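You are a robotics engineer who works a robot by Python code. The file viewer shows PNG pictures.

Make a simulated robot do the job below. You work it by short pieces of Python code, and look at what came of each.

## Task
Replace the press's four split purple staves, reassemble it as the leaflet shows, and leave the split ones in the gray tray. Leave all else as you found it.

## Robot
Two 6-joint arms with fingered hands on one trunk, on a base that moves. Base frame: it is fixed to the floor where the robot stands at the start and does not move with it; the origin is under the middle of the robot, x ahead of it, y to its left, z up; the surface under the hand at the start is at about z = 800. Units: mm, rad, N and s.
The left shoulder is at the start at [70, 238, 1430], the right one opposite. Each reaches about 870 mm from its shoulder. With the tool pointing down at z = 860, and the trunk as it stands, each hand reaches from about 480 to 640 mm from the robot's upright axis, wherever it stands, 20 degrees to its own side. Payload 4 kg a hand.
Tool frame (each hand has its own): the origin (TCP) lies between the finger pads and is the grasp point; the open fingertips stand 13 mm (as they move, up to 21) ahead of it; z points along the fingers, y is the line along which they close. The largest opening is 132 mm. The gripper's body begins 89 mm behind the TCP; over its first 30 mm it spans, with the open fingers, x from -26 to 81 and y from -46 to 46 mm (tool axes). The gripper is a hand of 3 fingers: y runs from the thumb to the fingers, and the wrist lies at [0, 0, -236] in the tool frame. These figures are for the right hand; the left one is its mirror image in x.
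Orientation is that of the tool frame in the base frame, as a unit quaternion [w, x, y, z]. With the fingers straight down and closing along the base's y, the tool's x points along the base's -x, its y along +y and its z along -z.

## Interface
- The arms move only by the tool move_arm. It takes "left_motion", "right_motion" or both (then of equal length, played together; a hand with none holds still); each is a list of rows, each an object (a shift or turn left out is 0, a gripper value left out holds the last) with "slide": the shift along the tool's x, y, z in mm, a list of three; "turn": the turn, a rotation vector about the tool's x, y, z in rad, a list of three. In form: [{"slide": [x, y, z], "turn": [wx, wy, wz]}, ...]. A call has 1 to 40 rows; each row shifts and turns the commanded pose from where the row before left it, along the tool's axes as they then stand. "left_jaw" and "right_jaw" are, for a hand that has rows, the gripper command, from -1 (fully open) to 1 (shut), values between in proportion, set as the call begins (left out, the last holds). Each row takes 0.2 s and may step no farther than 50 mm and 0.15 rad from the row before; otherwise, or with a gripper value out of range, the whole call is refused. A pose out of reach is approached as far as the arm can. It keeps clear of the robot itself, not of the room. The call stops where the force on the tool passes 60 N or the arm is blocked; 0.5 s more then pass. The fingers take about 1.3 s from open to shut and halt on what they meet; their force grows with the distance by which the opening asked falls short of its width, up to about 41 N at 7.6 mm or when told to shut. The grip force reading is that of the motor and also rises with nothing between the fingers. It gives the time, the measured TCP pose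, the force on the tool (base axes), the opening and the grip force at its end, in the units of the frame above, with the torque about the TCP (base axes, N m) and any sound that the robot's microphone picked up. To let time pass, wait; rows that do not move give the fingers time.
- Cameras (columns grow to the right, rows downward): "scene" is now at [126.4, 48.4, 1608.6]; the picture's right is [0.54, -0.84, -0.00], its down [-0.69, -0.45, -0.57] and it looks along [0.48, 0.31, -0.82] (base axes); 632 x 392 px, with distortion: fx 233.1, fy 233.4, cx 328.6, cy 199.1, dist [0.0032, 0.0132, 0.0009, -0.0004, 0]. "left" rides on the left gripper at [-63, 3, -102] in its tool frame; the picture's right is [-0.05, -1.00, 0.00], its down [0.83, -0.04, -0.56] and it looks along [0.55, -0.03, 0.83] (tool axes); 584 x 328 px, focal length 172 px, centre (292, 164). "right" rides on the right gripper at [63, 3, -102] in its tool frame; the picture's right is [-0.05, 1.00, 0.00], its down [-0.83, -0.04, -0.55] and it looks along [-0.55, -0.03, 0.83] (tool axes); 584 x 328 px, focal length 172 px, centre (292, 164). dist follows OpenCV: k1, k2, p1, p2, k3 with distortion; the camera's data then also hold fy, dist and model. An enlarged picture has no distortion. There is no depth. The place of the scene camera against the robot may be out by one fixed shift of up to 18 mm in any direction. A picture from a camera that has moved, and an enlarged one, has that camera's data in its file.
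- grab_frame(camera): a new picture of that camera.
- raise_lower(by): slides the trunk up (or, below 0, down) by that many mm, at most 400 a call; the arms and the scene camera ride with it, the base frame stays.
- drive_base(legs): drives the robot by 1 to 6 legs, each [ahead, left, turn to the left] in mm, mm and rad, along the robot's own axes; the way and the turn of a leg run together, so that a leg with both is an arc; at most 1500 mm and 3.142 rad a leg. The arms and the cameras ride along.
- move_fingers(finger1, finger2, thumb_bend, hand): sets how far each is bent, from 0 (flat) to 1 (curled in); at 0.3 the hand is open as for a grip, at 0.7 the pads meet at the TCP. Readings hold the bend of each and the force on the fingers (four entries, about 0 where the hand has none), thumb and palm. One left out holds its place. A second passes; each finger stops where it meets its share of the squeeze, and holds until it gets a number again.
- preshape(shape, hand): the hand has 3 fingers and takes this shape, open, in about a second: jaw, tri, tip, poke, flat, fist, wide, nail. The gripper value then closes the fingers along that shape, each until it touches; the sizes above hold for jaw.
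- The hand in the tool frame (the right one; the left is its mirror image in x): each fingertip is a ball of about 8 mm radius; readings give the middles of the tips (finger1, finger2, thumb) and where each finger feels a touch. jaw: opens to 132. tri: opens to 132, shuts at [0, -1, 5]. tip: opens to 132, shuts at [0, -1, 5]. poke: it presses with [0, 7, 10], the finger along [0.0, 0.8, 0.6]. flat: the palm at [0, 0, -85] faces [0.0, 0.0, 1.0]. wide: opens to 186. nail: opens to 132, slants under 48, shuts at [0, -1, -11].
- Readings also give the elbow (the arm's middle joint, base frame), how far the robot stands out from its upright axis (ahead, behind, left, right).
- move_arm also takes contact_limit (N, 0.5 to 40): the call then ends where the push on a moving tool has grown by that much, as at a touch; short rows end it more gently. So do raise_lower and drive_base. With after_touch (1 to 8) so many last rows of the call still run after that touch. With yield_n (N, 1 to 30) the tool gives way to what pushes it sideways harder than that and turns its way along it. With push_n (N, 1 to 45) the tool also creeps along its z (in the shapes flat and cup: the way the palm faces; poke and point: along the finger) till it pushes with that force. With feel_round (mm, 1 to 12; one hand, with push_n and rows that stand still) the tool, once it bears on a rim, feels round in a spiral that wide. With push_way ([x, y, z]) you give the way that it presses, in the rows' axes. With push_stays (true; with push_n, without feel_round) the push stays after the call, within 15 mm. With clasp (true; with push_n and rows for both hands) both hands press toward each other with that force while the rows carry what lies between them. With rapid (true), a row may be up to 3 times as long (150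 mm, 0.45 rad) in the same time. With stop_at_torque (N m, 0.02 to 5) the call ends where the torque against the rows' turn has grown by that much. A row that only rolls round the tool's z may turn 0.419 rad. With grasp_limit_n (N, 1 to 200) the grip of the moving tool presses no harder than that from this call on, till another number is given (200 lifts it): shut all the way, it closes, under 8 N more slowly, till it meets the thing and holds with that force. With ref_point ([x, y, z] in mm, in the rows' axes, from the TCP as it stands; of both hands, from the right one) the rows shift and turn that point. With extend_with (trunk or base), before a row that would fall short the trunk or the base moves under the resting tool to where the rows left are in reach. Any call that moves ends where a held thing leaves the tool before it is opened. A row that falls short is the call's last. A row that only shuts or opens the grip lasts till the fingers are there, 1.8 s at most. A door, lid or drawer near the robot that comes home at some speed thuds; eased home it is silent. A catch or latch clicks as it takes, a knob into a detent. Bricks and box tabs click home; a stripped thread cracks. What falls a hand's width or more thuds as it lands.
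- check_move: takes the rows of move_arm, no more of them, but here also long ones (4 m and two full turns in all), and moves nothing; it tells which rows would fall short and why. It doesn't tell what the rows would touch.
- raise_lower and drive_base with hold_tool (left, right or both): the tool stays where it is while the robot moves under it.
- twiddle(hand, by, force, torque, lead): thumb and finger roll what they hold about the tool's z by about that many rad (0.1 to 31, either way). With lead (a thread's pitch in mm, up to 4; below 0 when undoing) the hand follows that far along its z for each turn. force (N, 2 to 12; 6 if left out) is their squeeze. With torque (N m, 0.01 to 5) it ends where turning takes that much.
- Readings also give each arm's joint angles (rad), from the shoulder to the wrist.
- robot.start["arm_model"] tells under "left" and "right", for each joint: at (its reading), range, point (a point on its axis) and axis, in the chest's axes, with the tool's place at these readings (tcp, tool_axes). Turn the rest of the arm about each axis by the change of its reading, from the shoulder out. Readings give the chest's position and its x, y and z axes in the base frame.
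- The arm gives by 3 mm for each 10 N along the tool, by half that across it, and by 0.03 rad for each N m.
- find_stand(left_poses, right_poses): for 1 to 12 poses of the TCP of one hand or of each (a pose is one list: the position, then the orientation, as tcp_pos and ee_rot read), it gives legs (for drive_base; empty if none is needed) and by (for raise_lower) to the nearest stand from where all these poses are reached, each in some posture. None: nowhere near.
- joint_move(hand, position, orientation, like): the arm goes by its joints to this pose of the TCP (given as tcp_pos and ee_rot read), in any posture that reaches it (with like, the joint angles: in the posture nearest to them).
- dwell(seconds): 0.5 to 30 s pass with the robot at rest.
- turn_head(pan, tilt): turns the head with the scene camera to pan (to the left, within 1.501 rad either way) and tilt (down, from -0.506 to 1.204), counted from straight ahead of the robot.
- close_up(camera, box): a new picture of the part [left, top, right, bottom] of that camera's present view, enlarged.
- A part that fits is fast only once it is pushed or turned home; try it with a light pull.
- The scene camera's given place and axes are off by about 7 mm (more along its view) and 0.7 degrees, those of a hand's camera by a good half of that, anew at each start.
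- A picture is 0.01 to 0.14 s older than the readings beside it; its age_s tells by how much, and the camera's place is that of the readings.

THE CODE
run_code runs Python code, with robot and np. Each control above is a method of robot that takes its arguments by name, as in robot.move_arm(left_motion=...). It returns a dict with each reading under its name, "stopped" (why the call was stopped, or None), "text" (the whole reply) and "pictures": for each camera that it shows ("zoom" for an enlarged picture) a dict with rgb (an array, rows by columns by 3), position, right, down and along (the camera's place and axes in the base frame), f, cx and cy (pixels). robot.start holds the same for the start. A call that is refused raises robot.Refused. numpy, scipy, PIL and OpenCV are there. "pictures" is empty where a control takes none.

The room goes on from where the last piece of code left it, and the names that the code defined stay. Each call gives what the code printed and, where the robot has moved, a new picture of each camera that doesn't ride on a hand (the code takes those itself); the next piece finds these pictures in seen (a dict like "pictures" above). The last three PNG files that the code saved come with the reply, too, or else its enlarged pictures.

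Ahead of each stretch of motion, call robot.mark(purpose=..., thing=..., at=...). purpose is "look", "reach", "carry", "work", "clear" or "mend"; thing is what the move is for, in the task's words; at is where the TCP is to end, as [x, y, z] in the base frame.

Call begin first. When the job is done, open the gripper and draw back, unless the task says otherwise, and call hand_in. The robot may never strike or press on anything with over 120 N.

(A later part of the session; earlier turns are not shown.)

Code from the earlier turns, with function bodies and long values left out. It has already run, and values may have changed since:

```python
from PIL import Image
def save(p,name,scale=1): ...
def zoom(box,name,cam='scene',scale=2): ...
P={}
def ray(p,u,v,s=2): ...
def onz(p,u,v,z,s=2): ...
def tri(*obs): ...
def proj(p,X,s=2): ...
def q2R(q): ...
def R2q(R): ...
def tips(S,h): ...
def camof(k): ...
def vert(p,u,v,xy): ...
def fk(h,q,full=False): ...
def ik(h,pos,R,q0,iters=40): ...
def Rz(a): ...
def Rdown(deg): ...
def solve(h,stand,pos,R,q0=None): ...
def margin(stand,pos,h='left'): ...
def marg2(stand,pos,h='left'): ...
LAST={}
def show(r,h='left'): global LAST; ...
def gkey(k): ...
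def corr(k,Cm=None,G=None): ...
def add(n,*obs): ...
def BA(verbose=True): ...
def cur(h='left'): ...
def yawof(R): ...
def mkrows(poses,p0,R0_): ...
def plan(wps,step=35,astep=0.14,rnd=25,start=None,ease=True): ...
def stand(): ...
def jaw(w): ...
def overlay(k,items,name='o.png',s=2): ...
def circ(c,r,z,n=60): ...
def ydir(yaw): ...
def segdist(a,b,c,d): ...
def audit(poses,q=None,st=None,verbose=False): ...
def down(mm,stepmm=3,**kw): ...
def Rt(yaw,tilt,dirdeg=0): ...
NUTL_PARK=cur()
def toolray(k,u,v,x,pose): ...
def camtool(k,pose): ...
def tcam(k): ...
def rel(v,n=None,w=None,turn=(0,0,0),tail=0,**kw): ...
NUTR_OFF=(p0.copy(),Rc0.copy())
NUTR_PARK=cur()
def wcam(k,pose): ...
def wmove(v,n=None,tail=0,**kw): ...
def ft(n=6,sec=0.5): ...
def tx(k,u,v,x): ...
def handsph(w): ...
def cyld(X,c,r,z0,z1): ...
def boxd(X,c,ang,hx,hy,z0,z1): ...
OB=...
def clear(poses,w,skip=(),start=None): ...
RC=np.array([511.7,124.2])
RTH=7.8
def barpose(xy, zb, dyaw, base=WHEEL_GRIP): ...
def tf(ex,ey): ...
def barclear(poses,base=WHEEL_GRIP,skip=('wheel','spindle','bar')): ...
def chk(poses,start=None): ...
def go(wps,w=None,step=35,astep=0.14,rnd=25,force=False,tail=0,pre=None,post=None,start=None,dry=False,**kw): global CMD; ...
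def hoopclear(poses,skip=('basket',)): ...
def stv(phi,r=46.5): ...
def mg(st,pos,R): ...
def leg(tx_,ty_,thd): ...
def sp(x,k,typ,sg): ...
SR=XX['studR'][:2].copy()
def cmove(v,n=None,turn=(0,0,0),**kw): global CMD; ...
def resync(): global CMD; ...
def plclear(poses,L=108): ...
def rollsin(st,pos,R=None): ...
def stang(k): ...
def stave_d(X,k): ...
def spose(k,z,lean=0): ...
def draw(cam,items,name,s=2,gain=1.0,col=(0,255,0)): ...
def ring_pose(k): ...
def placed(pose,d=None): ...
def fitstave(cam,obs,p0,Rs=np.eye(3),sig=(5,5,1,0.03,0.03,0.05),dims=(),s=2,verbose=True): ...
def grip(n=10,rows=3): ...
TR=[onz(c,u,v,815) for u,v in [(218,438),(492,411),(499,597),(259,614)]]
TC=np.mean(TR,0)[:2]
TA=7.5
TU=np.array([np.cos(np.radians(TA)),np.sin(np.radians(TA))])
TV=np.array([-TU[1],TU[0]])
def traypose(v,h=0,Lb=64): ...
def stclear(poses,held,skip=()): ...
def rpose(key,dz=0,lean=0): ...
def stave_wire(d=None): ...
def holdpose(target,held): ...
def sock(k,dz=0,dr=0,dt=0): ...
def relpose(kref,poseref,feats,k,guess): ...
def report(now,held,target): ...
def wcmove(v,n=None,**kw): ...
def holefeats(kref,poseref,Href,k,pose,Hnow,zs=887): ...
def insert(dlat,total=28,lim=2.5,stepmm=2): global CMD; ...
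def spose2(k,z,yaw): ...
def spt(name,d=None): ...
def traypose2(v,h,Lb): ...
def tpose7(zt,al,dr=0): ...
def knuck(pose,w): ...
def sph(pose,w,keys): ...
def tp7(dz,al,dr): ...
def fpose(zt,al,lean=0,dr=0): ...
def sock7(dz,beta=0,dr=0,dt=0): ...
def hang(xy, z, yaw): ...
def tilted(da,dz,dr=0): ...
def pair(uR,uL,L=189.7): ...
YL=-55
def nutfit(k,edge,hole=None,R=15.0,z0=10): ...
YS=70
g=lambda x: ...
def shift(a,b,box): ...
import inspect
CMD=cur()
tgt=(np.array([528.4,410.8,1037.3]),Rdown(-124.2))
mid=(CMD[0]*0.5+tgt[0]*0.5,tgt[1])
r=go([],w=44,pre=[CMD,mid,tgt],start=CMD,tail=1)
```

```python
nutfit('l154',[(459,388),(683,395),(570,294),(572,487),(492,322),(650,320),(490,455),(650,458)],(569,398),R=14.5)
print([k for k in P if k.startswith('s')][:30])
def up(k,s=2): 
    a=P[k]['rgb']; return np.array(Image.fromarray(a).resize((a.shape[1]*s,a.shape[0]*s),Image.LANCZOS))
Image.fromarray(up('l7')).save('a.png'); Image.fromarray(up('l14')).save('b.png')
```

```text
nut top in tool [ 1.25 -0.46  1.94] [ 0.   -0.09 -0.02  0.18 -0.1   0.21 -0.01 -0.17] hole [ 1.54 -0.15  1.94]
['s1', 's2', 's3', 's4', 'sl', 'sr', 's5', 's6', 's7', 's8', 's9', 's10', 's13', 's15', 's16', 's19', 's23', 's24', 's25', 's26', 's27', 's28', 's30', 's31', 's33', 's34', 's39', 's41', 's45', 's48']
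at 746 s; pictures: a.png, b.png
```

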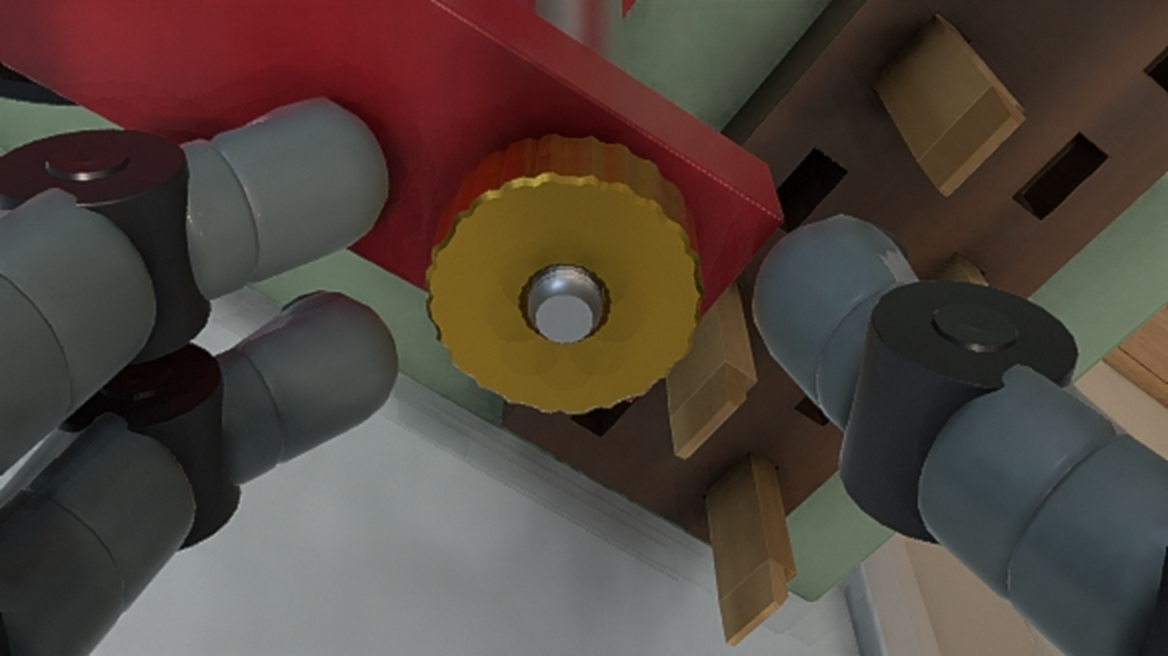

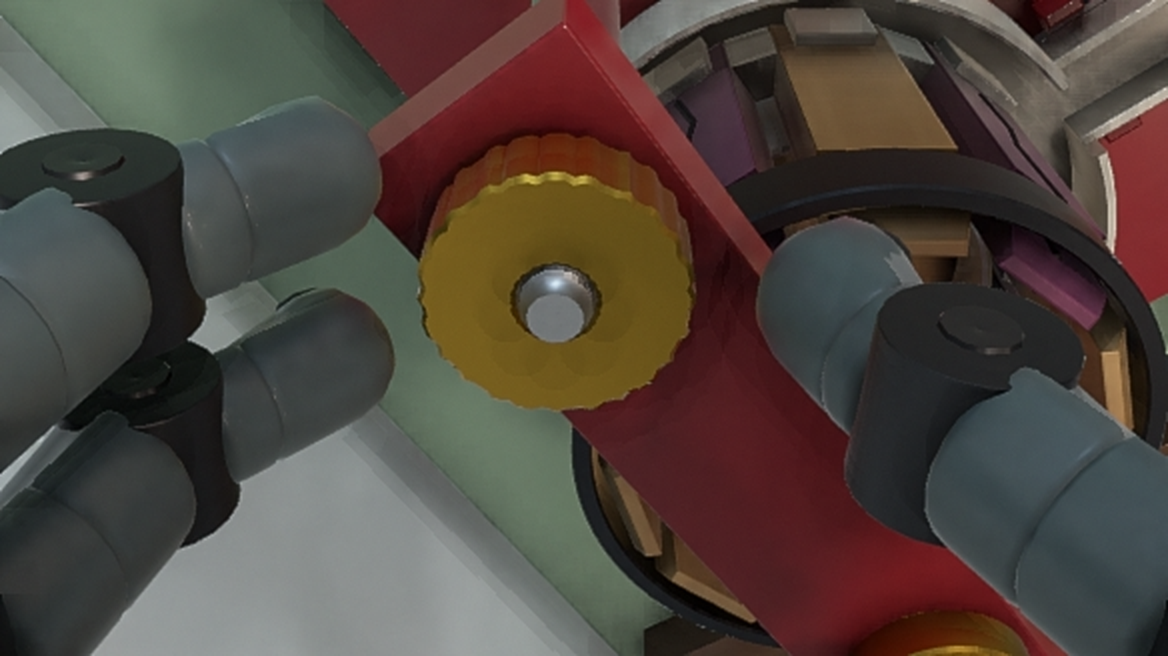

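```python
robot.mark(purpose='work',thing='left nut of the press',at=[528.2,410.6,1036.3])
r=cmove([1.3,-0.4,0.4],1,tail=0)
r=grip(28,3)
P['l155']=zoom([220,85,360,205],'a.png','left')
r=robot.move_arm(left_motion=[{'turn':[0,0,0.05]}]*16,stop_at_torque=0.25); show(r); CMD=cur()
print(r['left_fingertips'],r['left_finger forces'])
P['l156']=zoom([220,85,360,205],'b.png','left')
P['s156']=zoom([305,140,335,170],'c.png')
```

```text
t 746.7 stop None | tcp [527.6, 410.8, 1037.4] yaw -124.1 z [0.001, -0.002, -1.0] F [0.2, 0.1, 0.7] T [-0.01, 0.02, -0.02] w 42.8 ff 0.1 q [0.668, 0.34, 0.0, 0.977, 0.269, -1.669, -0.784] chest [-63.3, 1.5, 1491.8]
    ["left joints allow a turn about the tool's z of: [2.094, -3.665]"]
t 748.4 stop None | tcp [526.8, 412.4, 1038.1] yaw -123.9 z [-0.001, -0.003, -1.0] F [-3.0, 0.8, -0.3] T [-0.03, 0.0, 0.05] w 21.2 ff 28.2 q [0.667, 0.34, 0.0, 0.976, 0.269, -1.669, -0.782] chest [-63.6, 1.4, 1491.8]
    ["left joints allow a turn about the tool's z of: [2.094, -3.665]"]
tips [[-11.8, 18.0, 4.8], [12.1, 17.8, 6.0], [0.1, -19.2, 3.6]] touch [[-7.5, 14.0, 5.4], [8.2, 13.7, 5.4], [1.2, -14.1, 3.9]] ff [11.4, 11.2, 0.0, 0.0, 22.4, 0.0] mean [-0.65, 0.0, 0.08]
t 753.3 stop stopped in row 11 (left hand): the torque grew by the amount asked; the commanded pose is now the measured one | tcp [528.9, 414.5, 1037.4] yaw -152.6 z [-0.004, -0.001, -1.0] F [0.1, 2.2, -0.8] T [0.0, -0.02, 0.23] w 21.1 ff 27.9 q [0.677, 0.34, 0.0, 0.96, 0.265, -1.665, -1.285] chest [-62.8, 0.4, 1492.2]
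    ["left joints allow a turn about the tool's z of: [1.571, -4.189]", 'stopped in row 11 (left hand): the torque grew by the amount asked; the commanded pose is now the measured one']
[[-11.8, 18.0, 4.8], [11.9, 15.5, 3.3], [0.1, -19.2, 3.6]] [14.1, 16.8, 0.0, 0.1, 28.1, 0.0]
at 753 s; pictures: scene, a.png, b.png, c.png
```

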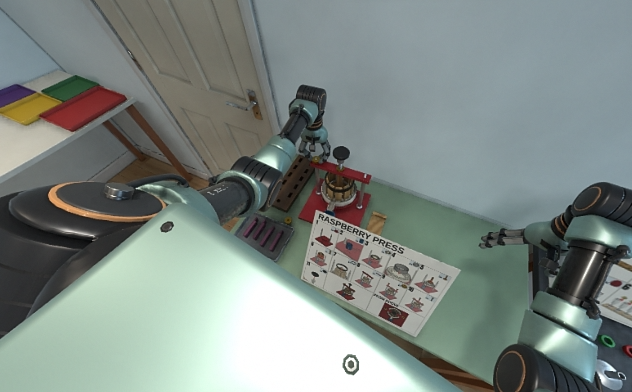

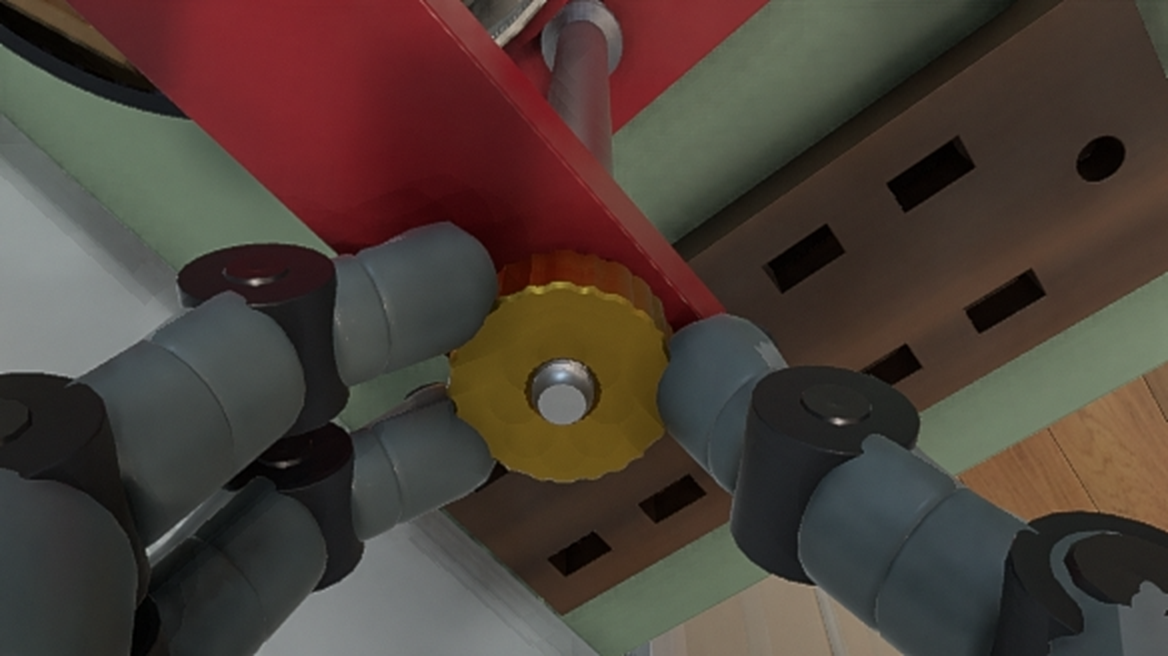

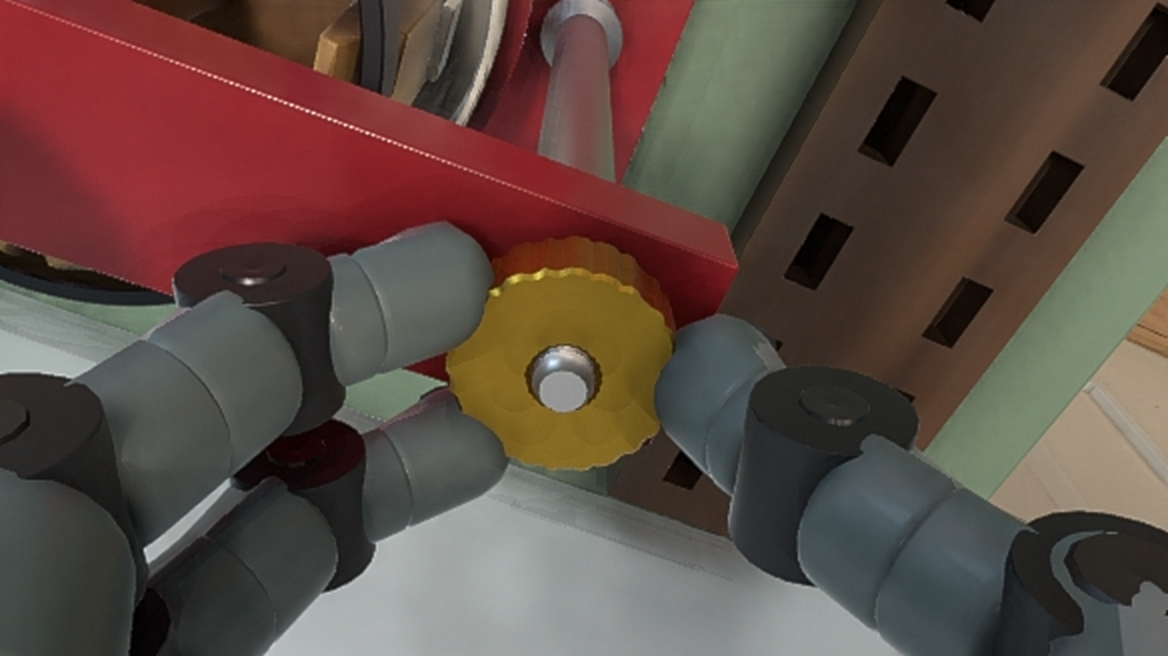

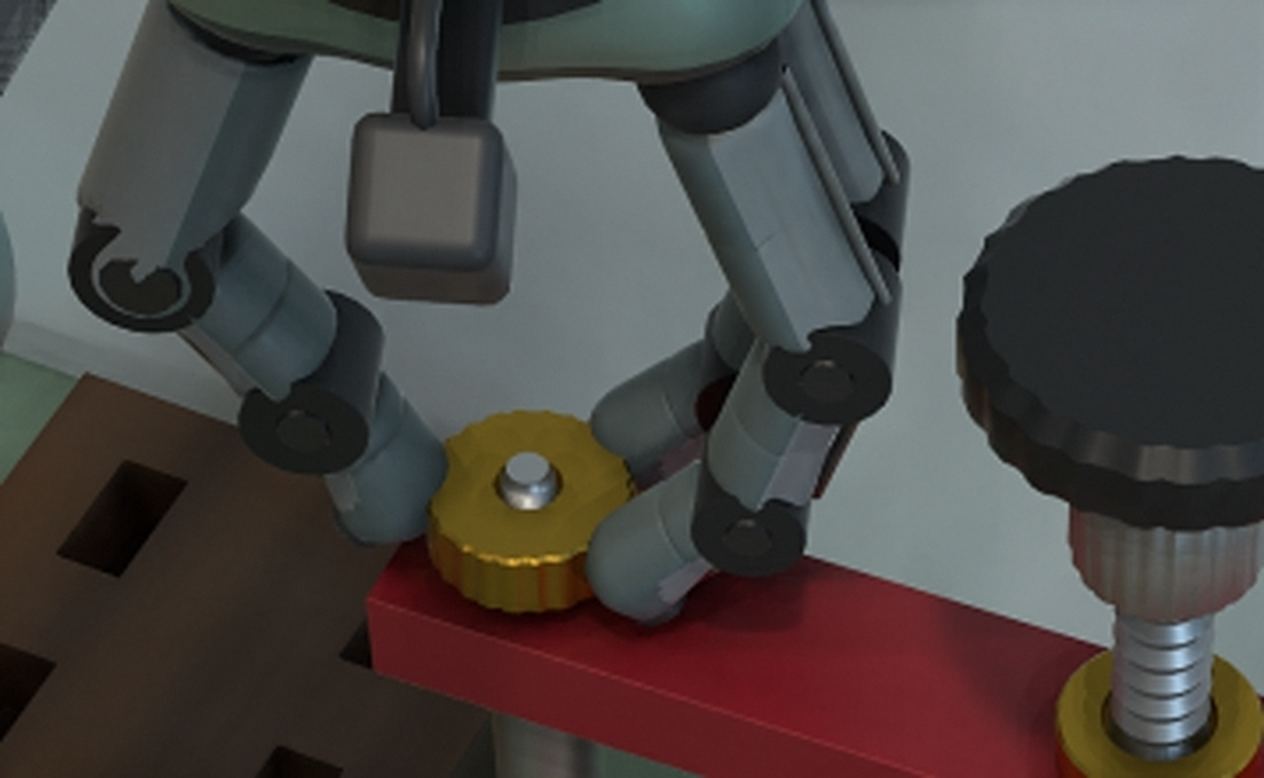

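```python
P['s157']=zoom([298,205,465,340],'a.png')
P['s158']=zoom([300,255,380,312],'b.png')
P['s159']=zoom([365,265,445,335],'c.png')
for w in (36,40,44): print(w,sph(CMD,w,['wheel','bar','spindle']))
print(list(OB.keys()))
```

```text
36 {'wheel': 11.3, 'bar': 3.4, 'spindle': 20.8}
40 {'wheel': 10.3, 'bar': 3.4, 'spindle': 19.8}
44 {'wheel': 9.3, 'bar': 3.4, 'spindle': 18.9}
['postL', 'postR', 'pan', 'cup', 'wall', 'leaflet', 'st0', 'st2', 'st4', 'st6', 'st8', 'st9', 'sieve', 'nutR', 'st1', 'st3', 'st5', 'st7', 'stem', 'hoop', 'wheel', 'spindle', 'bar']
at 753 s; pictures: a.png, b.png, c.png
```

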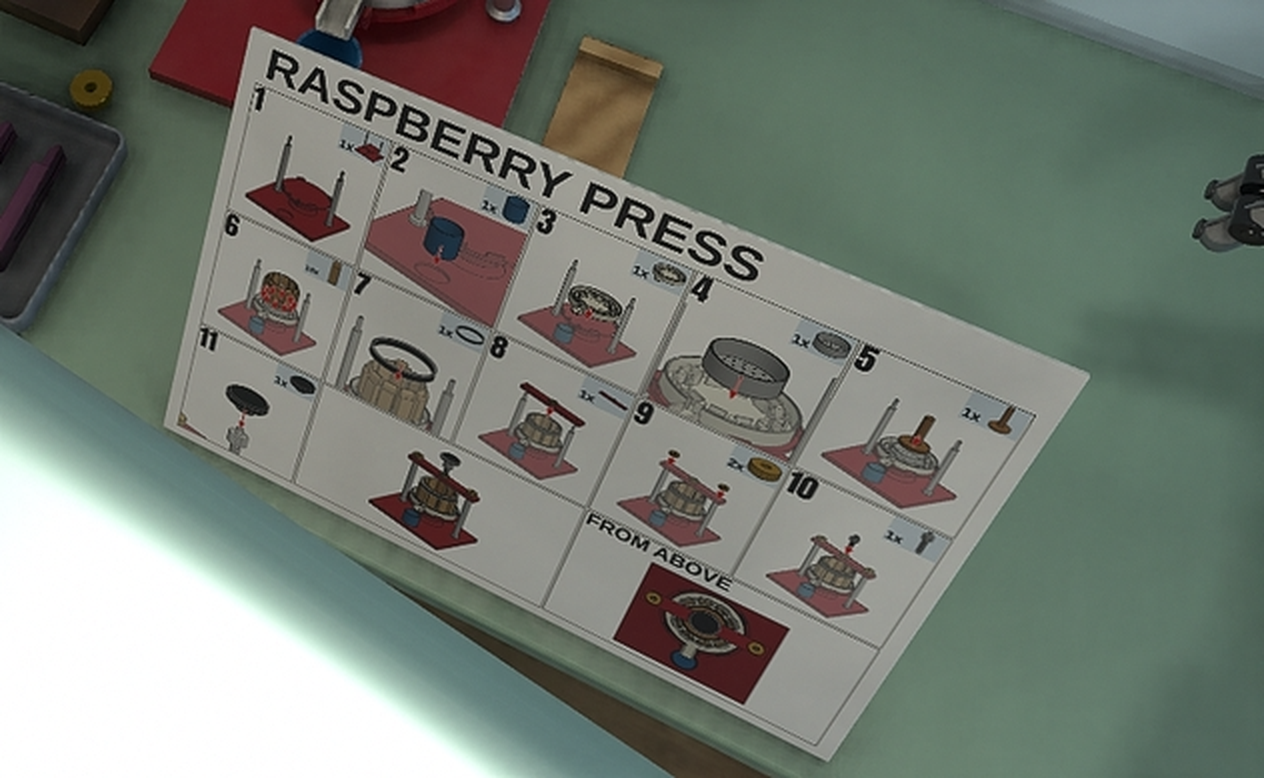

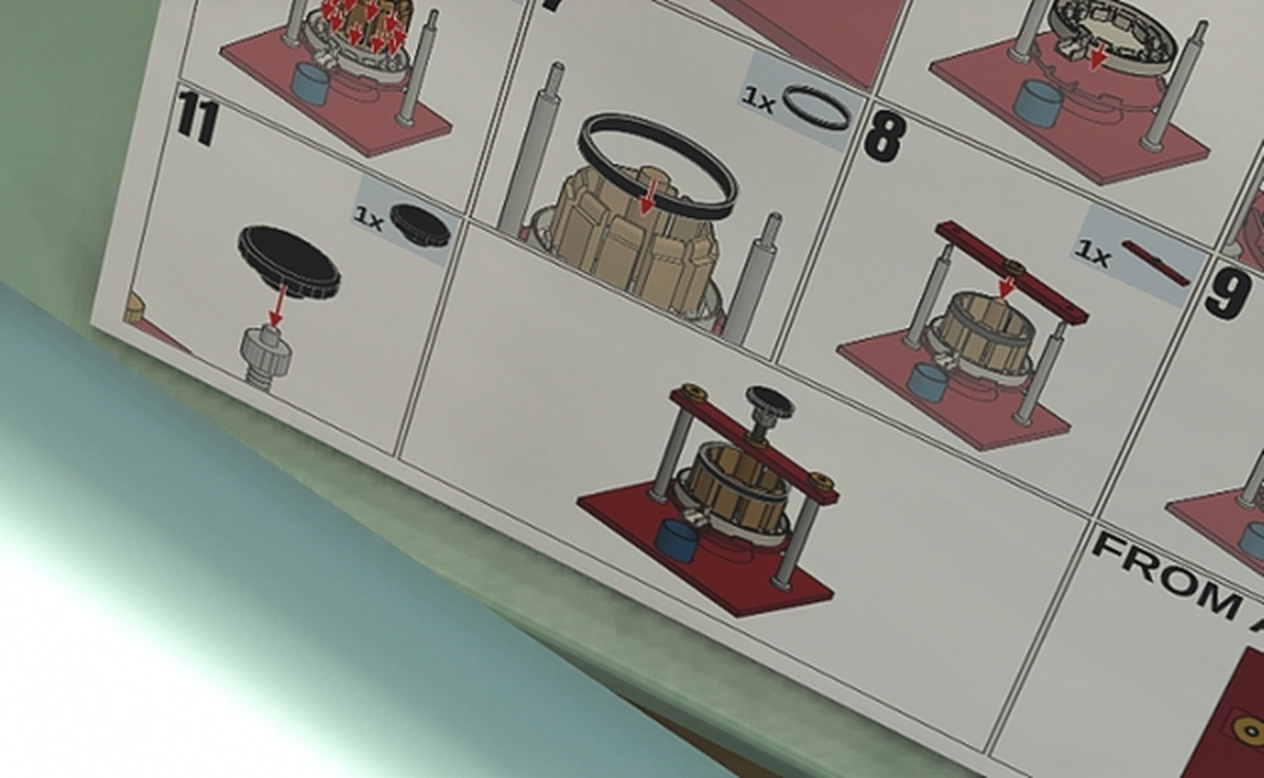

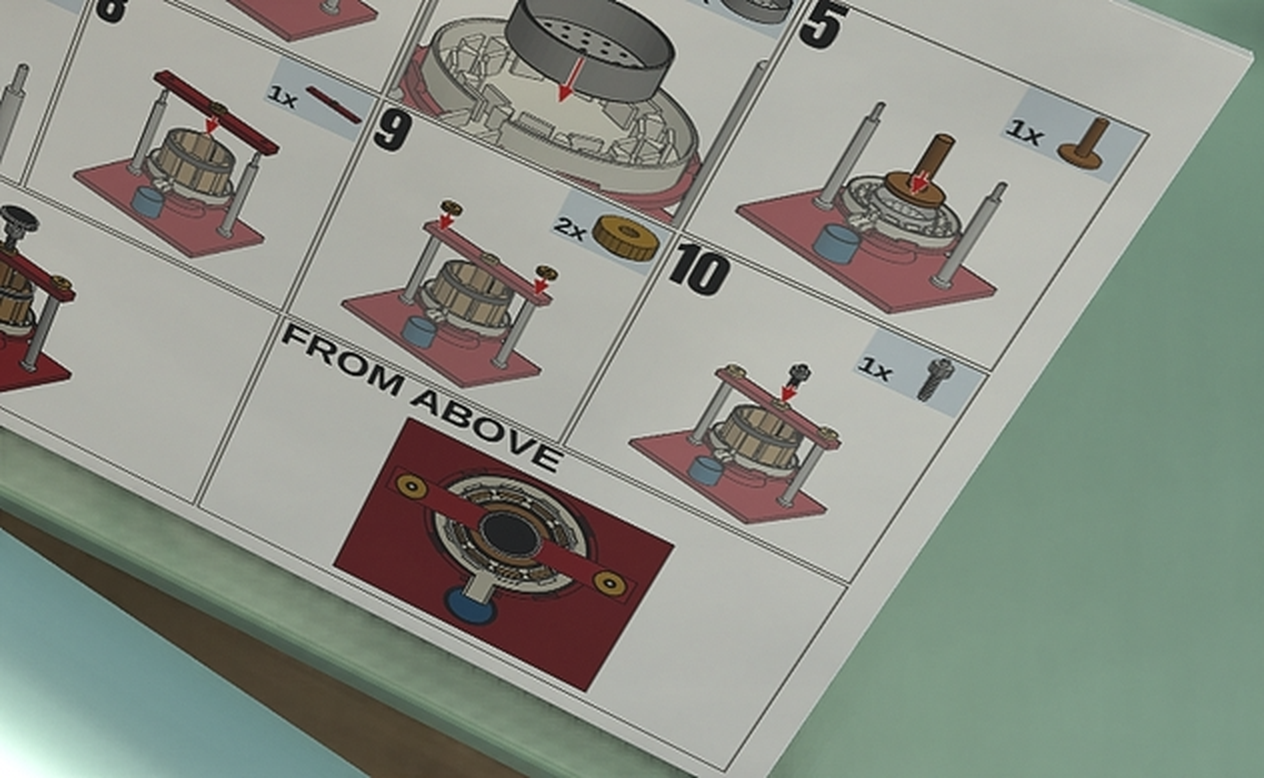

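```python
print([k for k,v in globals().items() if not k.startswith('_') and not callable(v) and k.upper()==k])
P['s160']=zoom([265,195,315,235],'a.png')
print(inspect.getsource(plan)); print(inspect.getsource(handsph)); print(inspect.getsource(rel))
```

```text
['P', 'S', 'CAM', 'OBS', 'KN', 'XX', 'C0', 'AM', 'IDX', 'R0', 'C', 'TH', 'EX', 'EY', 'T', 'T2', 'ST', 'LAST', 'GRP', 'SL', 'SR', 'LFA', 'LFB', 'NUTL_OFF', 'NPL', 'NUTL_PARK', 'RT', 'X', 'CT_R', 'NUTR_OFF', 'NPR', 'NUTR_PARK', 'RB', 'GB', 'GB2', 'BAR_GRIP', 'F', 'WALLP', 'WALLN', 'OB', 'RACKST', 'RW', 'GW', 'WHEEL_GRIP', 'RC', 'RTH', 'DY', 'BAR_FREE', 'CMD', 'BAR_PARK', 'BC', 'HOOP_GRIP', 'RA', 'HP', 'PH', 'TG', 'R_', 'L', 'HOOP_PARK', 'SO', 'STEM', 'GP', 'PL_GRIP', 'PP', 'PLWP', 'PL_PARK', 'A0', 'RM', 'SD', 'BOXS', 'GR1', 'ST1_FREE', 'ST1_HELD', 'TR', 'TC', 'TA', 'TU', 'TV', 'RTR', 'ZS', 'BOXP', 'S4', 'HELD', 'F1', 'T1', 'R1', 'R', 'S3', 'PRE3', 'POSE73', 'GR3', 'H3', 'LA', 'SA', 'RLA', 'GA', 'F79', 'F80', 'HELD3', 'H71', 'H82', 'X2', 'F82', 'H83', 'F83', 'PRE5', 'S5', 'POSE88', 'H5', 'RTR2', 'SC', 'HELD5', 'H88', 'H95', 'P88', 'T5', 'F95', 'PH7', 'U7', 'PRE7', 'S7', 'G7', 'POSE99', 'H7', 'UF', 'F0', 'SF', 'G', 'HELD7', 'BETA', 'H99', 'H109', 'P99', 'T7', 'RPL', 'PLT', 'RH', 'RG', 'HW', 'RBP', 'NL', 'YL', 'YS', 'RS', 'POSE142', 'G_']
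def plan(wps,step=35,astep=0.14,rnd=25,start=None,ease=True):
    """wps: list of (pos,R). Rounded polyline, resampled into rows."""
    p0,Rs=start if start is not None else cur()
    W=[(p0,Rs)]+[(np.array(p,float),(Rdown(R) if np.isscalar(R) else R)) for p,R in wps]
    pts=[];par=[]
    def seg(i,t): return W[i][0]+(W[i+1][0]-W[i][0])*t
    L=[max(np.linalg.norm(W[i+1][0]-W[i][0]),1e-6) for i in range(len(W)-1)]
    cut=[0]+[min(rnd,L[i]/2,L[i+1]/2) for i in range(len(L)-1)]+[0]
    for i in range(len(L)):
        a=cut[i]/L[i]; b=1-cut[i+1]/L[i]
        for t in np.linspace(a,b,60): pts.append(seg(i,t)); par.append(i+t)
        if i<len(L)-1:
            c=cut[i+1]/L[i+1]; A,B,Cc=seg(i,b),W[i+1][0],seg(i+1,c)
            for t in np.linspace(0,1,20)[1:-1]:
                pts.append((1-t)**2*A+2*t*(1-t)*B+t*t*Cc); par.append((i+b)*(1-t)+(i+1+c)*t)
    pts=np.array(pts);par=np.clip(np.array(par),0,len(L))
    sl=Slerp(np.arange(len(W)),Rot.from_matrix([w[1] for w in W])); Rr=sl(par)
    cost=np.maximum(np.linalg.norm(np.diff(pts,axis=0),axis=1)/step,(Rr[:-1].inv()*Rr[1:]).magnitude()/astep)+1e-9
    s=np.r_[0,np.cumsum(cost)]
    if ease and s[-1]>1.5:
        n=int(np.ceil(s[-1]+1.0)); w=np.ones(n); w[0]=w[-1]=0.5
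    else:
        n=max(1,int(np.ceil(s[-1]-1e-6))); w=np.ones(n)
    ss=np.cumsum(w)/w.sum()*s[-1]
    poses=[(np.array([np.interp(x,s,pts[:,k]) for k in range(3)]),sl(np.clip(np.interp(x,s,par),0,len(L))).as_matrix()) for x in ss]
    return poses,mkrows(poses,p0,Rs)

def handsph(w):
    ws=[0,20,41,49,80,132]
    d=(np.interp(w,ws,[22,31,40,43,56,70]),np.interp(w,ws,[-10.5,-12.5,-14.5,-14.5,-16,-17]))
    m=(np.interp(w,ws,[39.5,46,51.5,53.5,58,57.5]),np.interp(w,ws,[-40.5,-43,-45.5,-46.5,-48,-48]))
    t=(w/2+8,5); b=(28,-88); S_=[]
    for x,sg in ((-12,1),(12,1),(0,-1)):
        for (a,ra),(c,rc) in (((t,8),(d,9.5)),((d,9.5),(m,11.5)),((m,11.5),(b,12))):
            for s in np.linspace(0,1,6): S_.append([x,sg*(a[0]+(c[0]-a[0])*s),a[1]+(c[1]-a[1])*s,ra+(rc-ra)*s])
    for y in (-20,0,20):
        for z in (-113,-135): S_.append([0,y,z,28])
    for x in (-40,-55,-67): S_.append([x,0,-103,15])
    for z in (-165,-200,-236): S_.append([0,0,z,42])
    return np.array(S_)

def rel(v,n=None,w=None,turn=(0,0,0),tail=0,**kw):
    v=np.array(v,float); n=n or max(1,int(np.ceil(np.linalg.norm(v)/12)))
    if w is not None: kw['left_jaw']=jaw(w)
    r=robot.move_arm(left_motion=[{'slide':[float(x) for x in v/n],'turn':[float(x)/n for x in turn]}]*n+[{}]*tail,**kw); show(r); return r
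at 753 s; pictures: a.png
```

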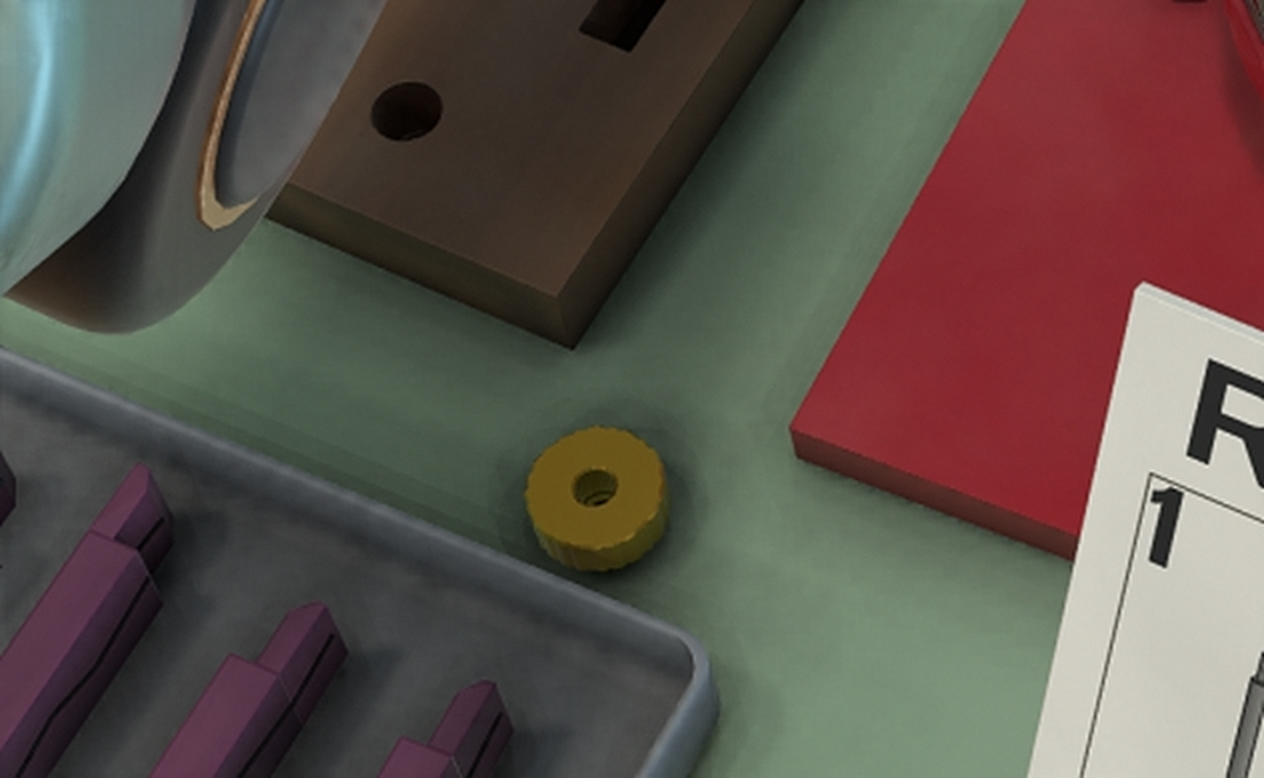

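```python
print('NUTR_PARK',NUTR_PARK,'NUTL_PARK',NUTL_PARK,'NUTR_OFF',NUTR_OFF,'TC',TC,'TA',TA,'TU',TU,'TV',TV,'TR',TR,'RC',RC,'RTH',RTH,'YL',YL,'YS',YS)
c=P['s160']
nut=onz(c,596,488,816); print('nut',nut)
for nm,u,v,z in [('rack top corner',556,294,822),('rack bottom corner',574,348,800),('rack top left',290,182,822),('plate top corner',791,428,814),('plate bottom',797,458,800),('rim a',0,355,825),('rim b',680,640,825),('rim c',650,775,825)]:
    print(nm,onz(c,u,v,z), onz(c,u,v,z)-nut)
```

```text
NUTR_PARK (array([347.9, 443. , 817.3]), array([[-0.98, -0.18,  0.01],
       [-0.18,  0.98,  0.  ],
       [-0.01, -0.  , -1.  ]])) NUTL_PARK (array([411. , 391.2, 832.3]), array([[-0.52, -0.86, -0.  ],
       [-0.86,  0.52,  0.  ],
       [-0.  ,  0.  , -1.  ]])) NUTR_OFF (array([ 560.8,  223.8, 1049.1]), array([[-0.51, -0.86, -0.02],
       [-0.86,  0.51, -0.01],
       [ 0.02,  0.01, -1.  ]])) TC [241.03 486.63] TA 7.5 TU [0.99 0.13] TV [-0.13  0.99] TR [array([299.62, 597.67, 815.  ]), array([329.76, 392.57, 815.  ]), array([180.77, 375.32, 815.  ]), array([153.97, 580.93, 815.  ])] RC [511.7 124.2] RTH 7.8 YL -55 YS 70
nut [373.22 450.63 816.  ]
rack top corner [404.59 485.38 822.  ] [31.37 34.75  6.  ]
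rack bottom corner [404.53 484.47 800.  ] [ 31.31  33.84 -16.  ]
rack top left [395.67 553.62 822.  ] [ 22.45 103.     6.  ]
plate top corner [408.48 425.2  814.  ] [ 35.26 -25.43  -2.  ]
plate bottom [408.78 425.68 800.  ] [ 35.56 -24.95 -16.  ]
rim a [326.31 575.46 825.  ] [-46.91 124.83   9.  ]
rim b [350.9  409.25 825.  ] [-22.32 -41.38   9.  ]
rim c [323.15 395.52 825.  ] [-50.08 -55.11   9.  ]
at 753 s; pictures: none, as the robot has not moved
```

```python
NR=np.array([347.9,443.0,817.3]); YR=9
p0=CMD[0]
def trayrim(X):
    out=np.full(len(X),1e3)
    for a,b in zip(TR,TR[1:]+TR[:1]):
        a=np.array([a[0],a[1],822.]);b=np.array([b[0],b[1],822.]); t=np.clip((X-a)@(b-a)/((b-a)@(b-a)),0,1); Q=a+t[:,None]*(b-a); Q[:,2]=np.minimum(X[:,2],822); out=np.minimum(out,np.linalg.norm(X-Q,axis=1)-3)
    return out
OB['tray']=trayrim
wps=[(p0+[-1,4,24],-152.6),((470,450,1050),-125),((385,455,930),-35),(NR+[0,0,50],YR),(NR+[0,0,27],YR)]
poses=go(wps,pre=[CMD,CMD],start=CMD,dry=True,step=40,astep=0.145)
clear(poses,[44],start=CMD,skip=('nutR',))
for p,R in poses: print(p,round(np.degrees(np.arctan2(-R[0,1],R[1,1]))))
print(sph((NR,Rdown(YR)),44,['tray','leaflet','cup']))
```

```text
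audit: n 24 err 0.0000 roll min 0.34 elbow min 0.92 pitch min -1.75 q6 -1.29..1.55 leaflet 160
clear: {'postL': (3.6, 4), 'wheel': (7.2, 2), 'spindle': (18.9, 0), 'bar': (3.4, 0), 'tray': (10.6, 23)}
[ 528.9  414.5 1037.4] -153
[ 528.9  414.5 1037.4] -153
[ 526.6   418.53 1056.43] -153
[ 513.21  426.49 1058.51] -146
[ 495.95  435.88 1055.11] -137
[ 475.06  446.06 1048.02] -129
[ 462.56  449.88 1038.1 ] -121
[ 457.35  450.7  1032.03] -113
[ 450.61  451.14 1022.62] -104
[ 442.84  451.6  1011.66] -96
[ 435.07  452.05 1000.69] -88
[427.3  452.51 989.72] -80
[419.53 452.97 978.75] -72
[411.76 453.43 967.78] -63
[404.   453.88 956.82] -55
[397.3  454.25 947.35] -47
[392.22 454.26 939.97] -39
[384.44 453.64 928.2 ] -30
[374.82 451.66 912.76] -22
[367.28 449.27 900.05] -14
[360.34 447.02 888.33] -6
[353.55 444.83 876.85] 2
[348.69 443.25 864.05] 9
[347.9 443.  844.3] 9
{'tray': 1.1, 'leaflet': 100.8, 'cup': 80.0}
at 753 s; pictures: scene
```

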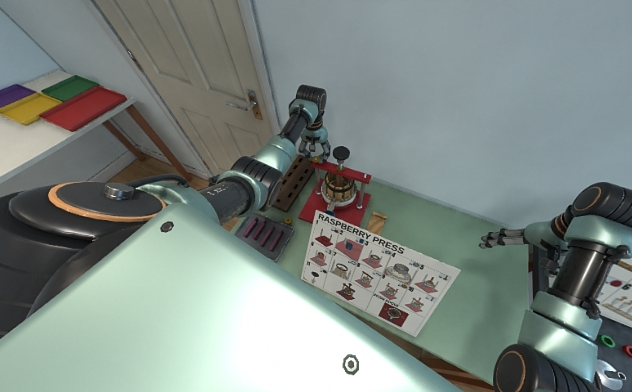

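```python
YR=-2
pre=[CMD,CMD,(p0+[0,0,5],Rdown(-146)),(p0+[-0.5,1,14],Rdown(-138)),(p0+[-3,4,24],Rdown(-130))]
wps=[((500,440,1062),-118),((460,452,1035),-100),((380,452,925),-30),(NR+[0,0,52],YR),(NR+[0,0,27],YR)]
poses=go(wps,pre=pre,start=CMD,dry=True,step=40,astep=0.145)
clear(poses,[44],start=CMD,skip=('nutR',))
print(sph((NR,Rdown(YR)),44,['tray']))
robot.mark(purpose='reach',thing='second nut of the press',at=[float(x) for x in NR])
r=go(wps,w=44,pre=pre,start=CMD,step=40,astep=0.145)
P['l161']=zoom([220,85,360,205],'a.png','left')
P['s161']=zoom([305,140,335,170],'c.png')
```

```text
audit: n 23 err 0.0000 roll min 0.34 elbow min 0.92 pitch min -1.75 q6 -1.29..1.36 leaflet 160
clear: {'postL': (6.6, 6), 'wheel': (8.5, 2), 'spindle': (18.9, 0), 'bar': (3.4, 0), 'tray': (14.6, 22)}
{'tray': 6.9}
audit: n 23 err 0.0000 roll min 0.34 elbow min 0.92 pitch min -1.75 q6 -1.29..1.36 leaflet 160
t 759.8 stop None | tcp [349.4, 443.1, 844.2] yaw -3.0 z [0.0, 0.006, -1.0] F [-0.1, 0.2, -0.5] T [0.0, -0.01, 0.0] w 43.6 ff 0.0 q [0.105, 0.429, 0.0, 1.11, 0.445, -1.253, 1.328] chest [-62.8, 1.1, 1491.5]
    ["left joints allow a turn about the tool's z of: [4.189, -1.571]"]
at 760 s; pictures: scene, a.png, c.png
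```

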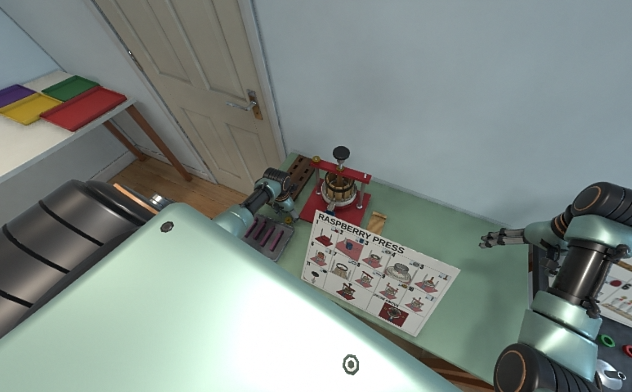

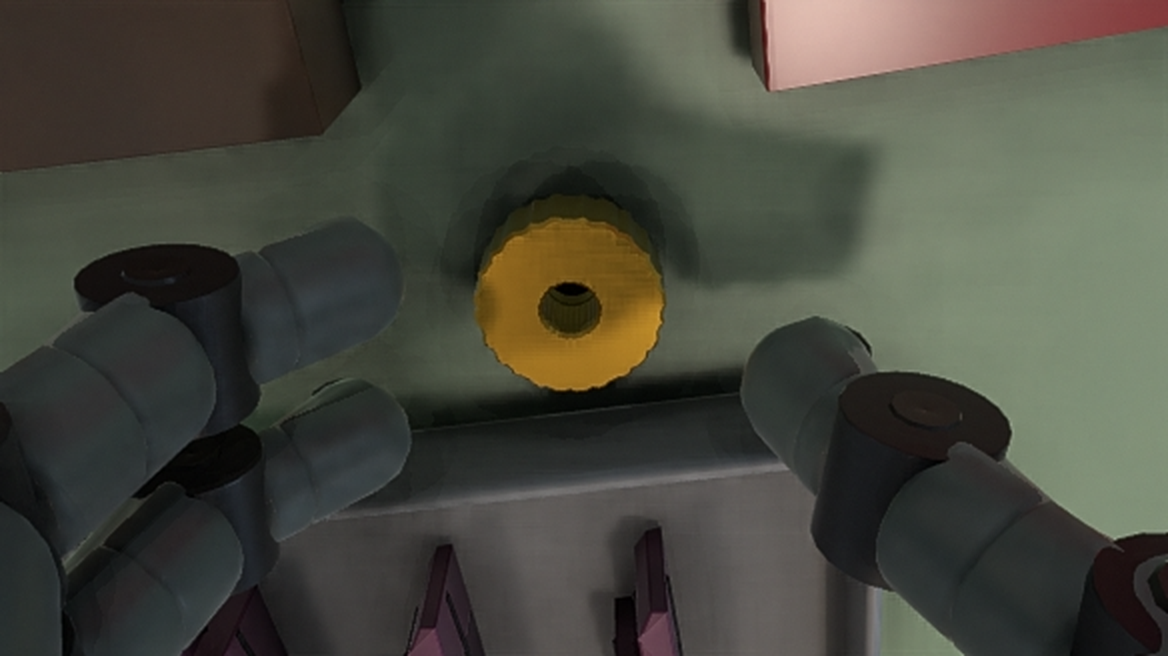

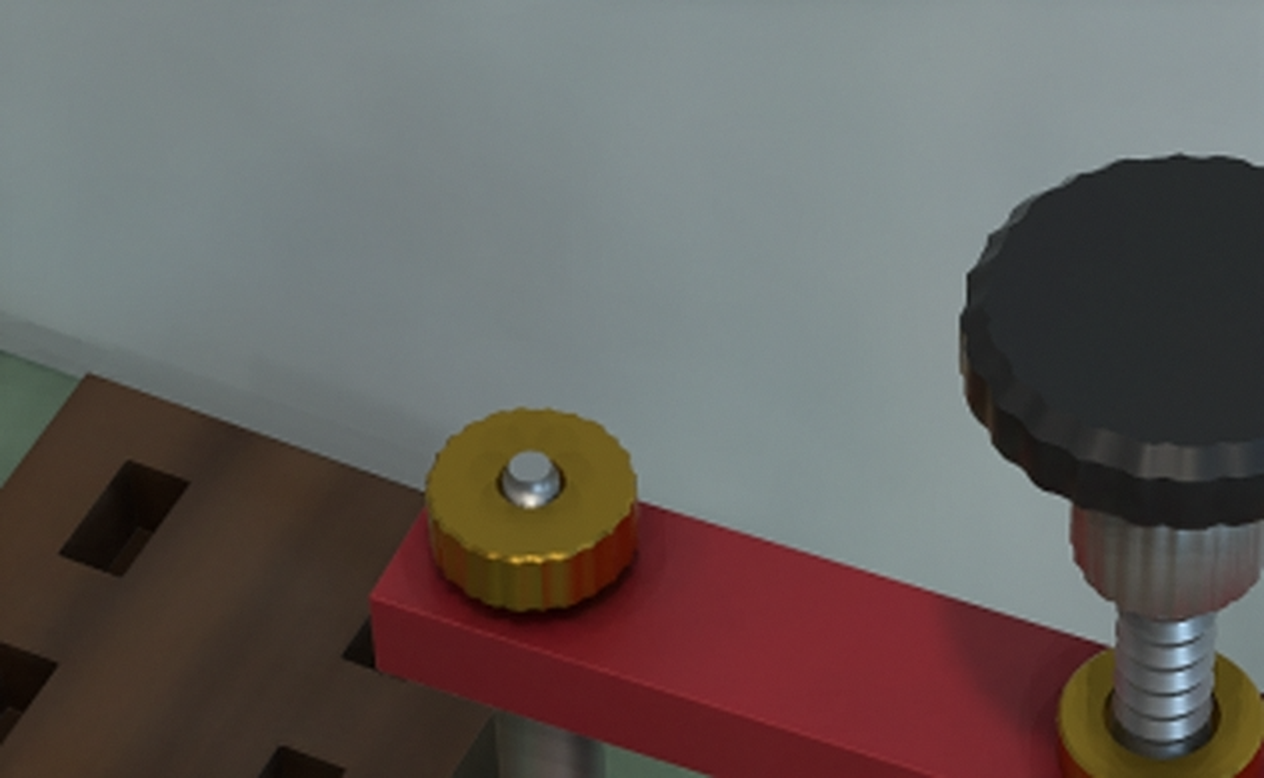

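```python
x=nutfit('l161',[(474,300),(665,303),(570,217),(574,391),(503,240),(637,240),(503,364),(638,364)],(570,310),R=14.5,z0=28)
print(cur()[0]+cur()[1]@x, CMD[0])
```

```text
nut top in tool [ 1.09  0.32 27.13] [ 0.   -0.1  -0.11  0.19 -0.01  0.23 -0.07 -0.14] hole [ 1.41  0.29 27.13]
[348.34 443.64 817.07] [347.9 443.  844.3]
at 760 s; pictures: none, as the robot has not moved
```

```python
r=cmove([1.1,0.0,26.6],3,tail=1)
r=grip(14,2)
P['l162']=zoom([220,85,360,205],'a.png','left')
```

```text
t 761.0 stop None | tcp [347.7, 443.5, 818.3] yaw -3.0 z [0.0, 0.004, -1.0] F [0.4, -0.4, -0.1] T [-0.03, -0.01, 0.03] w 43.6 ff 0.0 q [0.147, 0.401, 0.0, 0.976, 0.428, -1.166, 1.285] chest [-62.9, 1.1, 1491.5]
    ["left joints allow a turn about the tool's z of: [4.189, -1.571]"]
t 762.5 stop None | tcp [347.5, 443.8, 818.1] yaw -2.7 z [0.0, 0.006, -1.0] F [0.8, 0.2, 0.6] T [0.01, 0.0, 0.0] w 22.7 ff 9.7 q [0.147, 0.401, 0.0, 0.976, 0.428, -1.166, 1.285] chest [-62.8, 1.2, 1491.5]
    ["left joints allow a turn about the tool's z of: [4.189, -1.571]"]
tips [[-12.1, 17.1, 5.7], [12.3, 19.1, 4.5], [0.3, -20.8, 3.7]] touch [[-8.0, 12.3, 4.9], [9.0, 12.4, 4.8], [-0.1, -15.1, 4.6]] ff [3.9, 2.8, 0.0, 0.0, 7.0, 0.0] mean [0.0, -0.15, 0.07]
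at 763 s; pictures: scene, a.png
```

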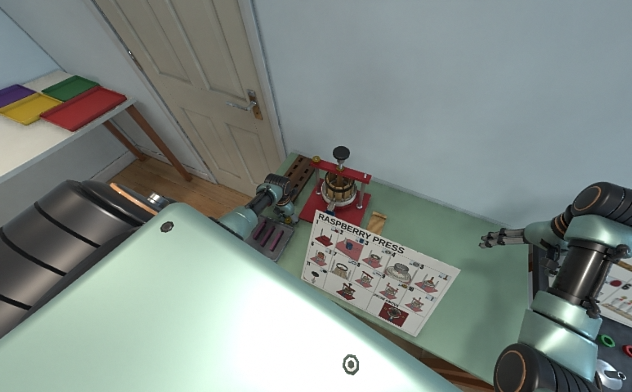

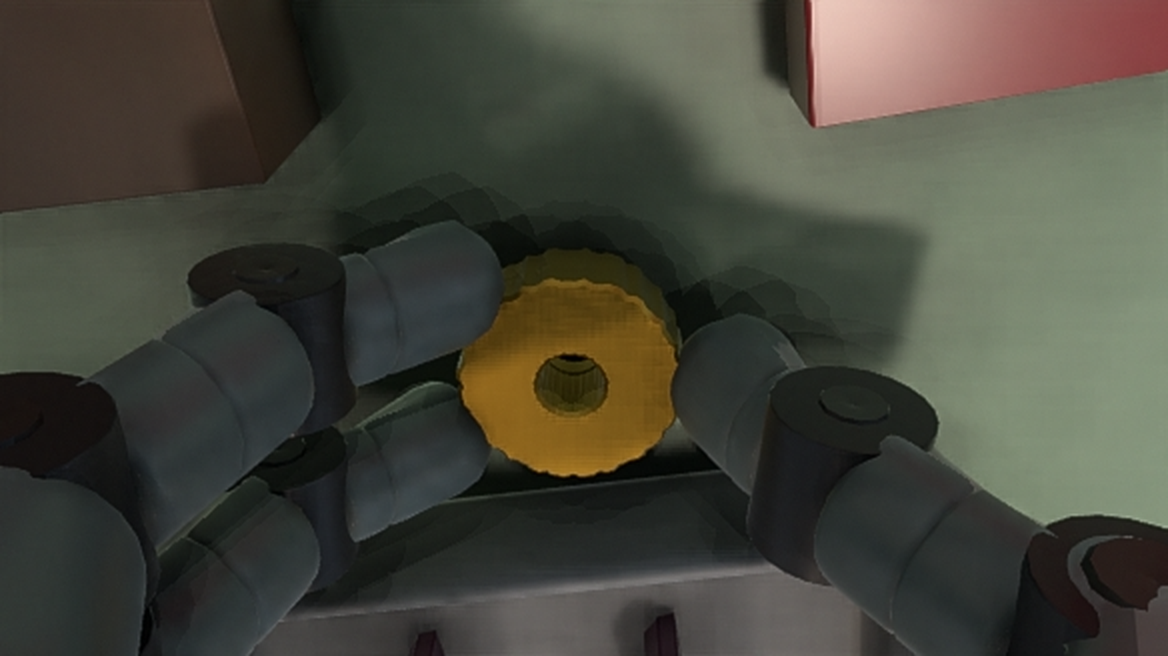

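```python
xn=nutfit('l162',[(459,375),(679,360),(570,279),(580,477),(650,307),(650,447),(510,457),(520,294)],(571,385),R=14.5,z0=1)
RS=Rdown(70); HOV=np.r_[SR[:2],1067.]+17*RS[:,0]; print(HOV)
p0=CMD[0]
for wps in ([(p0+[0,0,50],YR),((410,410,950),Rt(10,4,0)),((462,320,1040),Rt(35,8,0)),((490,230,1068),Rt(60,6,0)),(HOV+[-15,0,1],Rt(70,1,0)),(HOV,RS)],):
    poses=go(wps,start=CMD,dry=True,step=40,astep=0.14)
    clear(poses,[23],start=CMD,skip=('nutR',))
    # the nut itself
    for k in ('postR','postL','bar','wheel','hoop'):
        print(k,min(float(OB[k](np.array([p+R@[0,0,8]]))[0])-17 for p,R in poses))
```

```text
nut top in tool [-0.02 -0.41  2.76] [ 0.02 -0.33  0.29  0.39  0.26 -0.16 -0.19 -0.31] hole [ 0.06 -0.33  2.76]
[ 553.16  207.72 1067.  ]
audit: n 14 err 0.0001 roll min -0.06 elbow min 1.04 pitch min -1.85 q6 1.32..2.82 leaflet 125
clear: {'tray': (4.9, 0), 'postR': (19.3, 13)}
postR 6.021728866442672
postL 77.15271443838431
bar 21.0
wheel 53.47170014359017
hoop 40.78447453394099
at 763 s; pictures: scene
```

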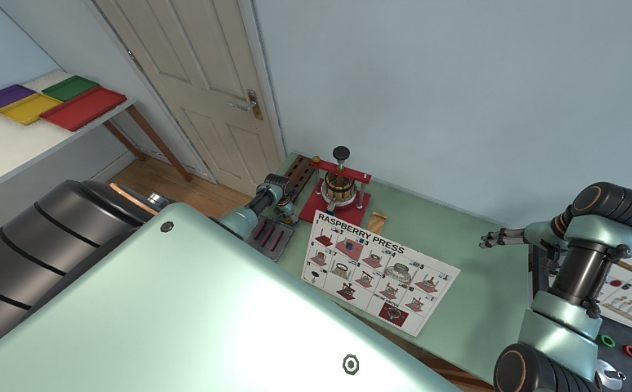

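```python
OB.pop('nutR')
robot.mark(purpose='carry',thing='second nut onto the right stud',at=[559.0,223.7,1041.0])
r=go(wps,start=CMD,step=40,astep=0.14,tail=1)
P['l163']=zoom([240,85,340,185],'a.png','left')
P['s163']=zoom([345,150,385,190],'b.png')
```

```text
audit: n 14 err 0.0001 roll min -0.06 elbow min 1.04 pitch min -1.85 q6 1.32..2.82 leaflet 125
t 766.2 stop None | tcp [549.8, 205.1, 1065.6] yaw 69.5 z [0.0, 0.0, -1.0] F [-1.0, 0.4, -0.4] T [0.0, -0.02, 0.02] w 20.4 ff 9.6 q [0.695, -0.066, 0.0, 1.093, -0.051, -1.784, 2.819] chest [-63.4, -0.1, 1492.4]
    ["left joints allow a turn about the tool's z of: [5.76, -0.175]"]
at 766 s; pictures: scene, a.png, b.png
```

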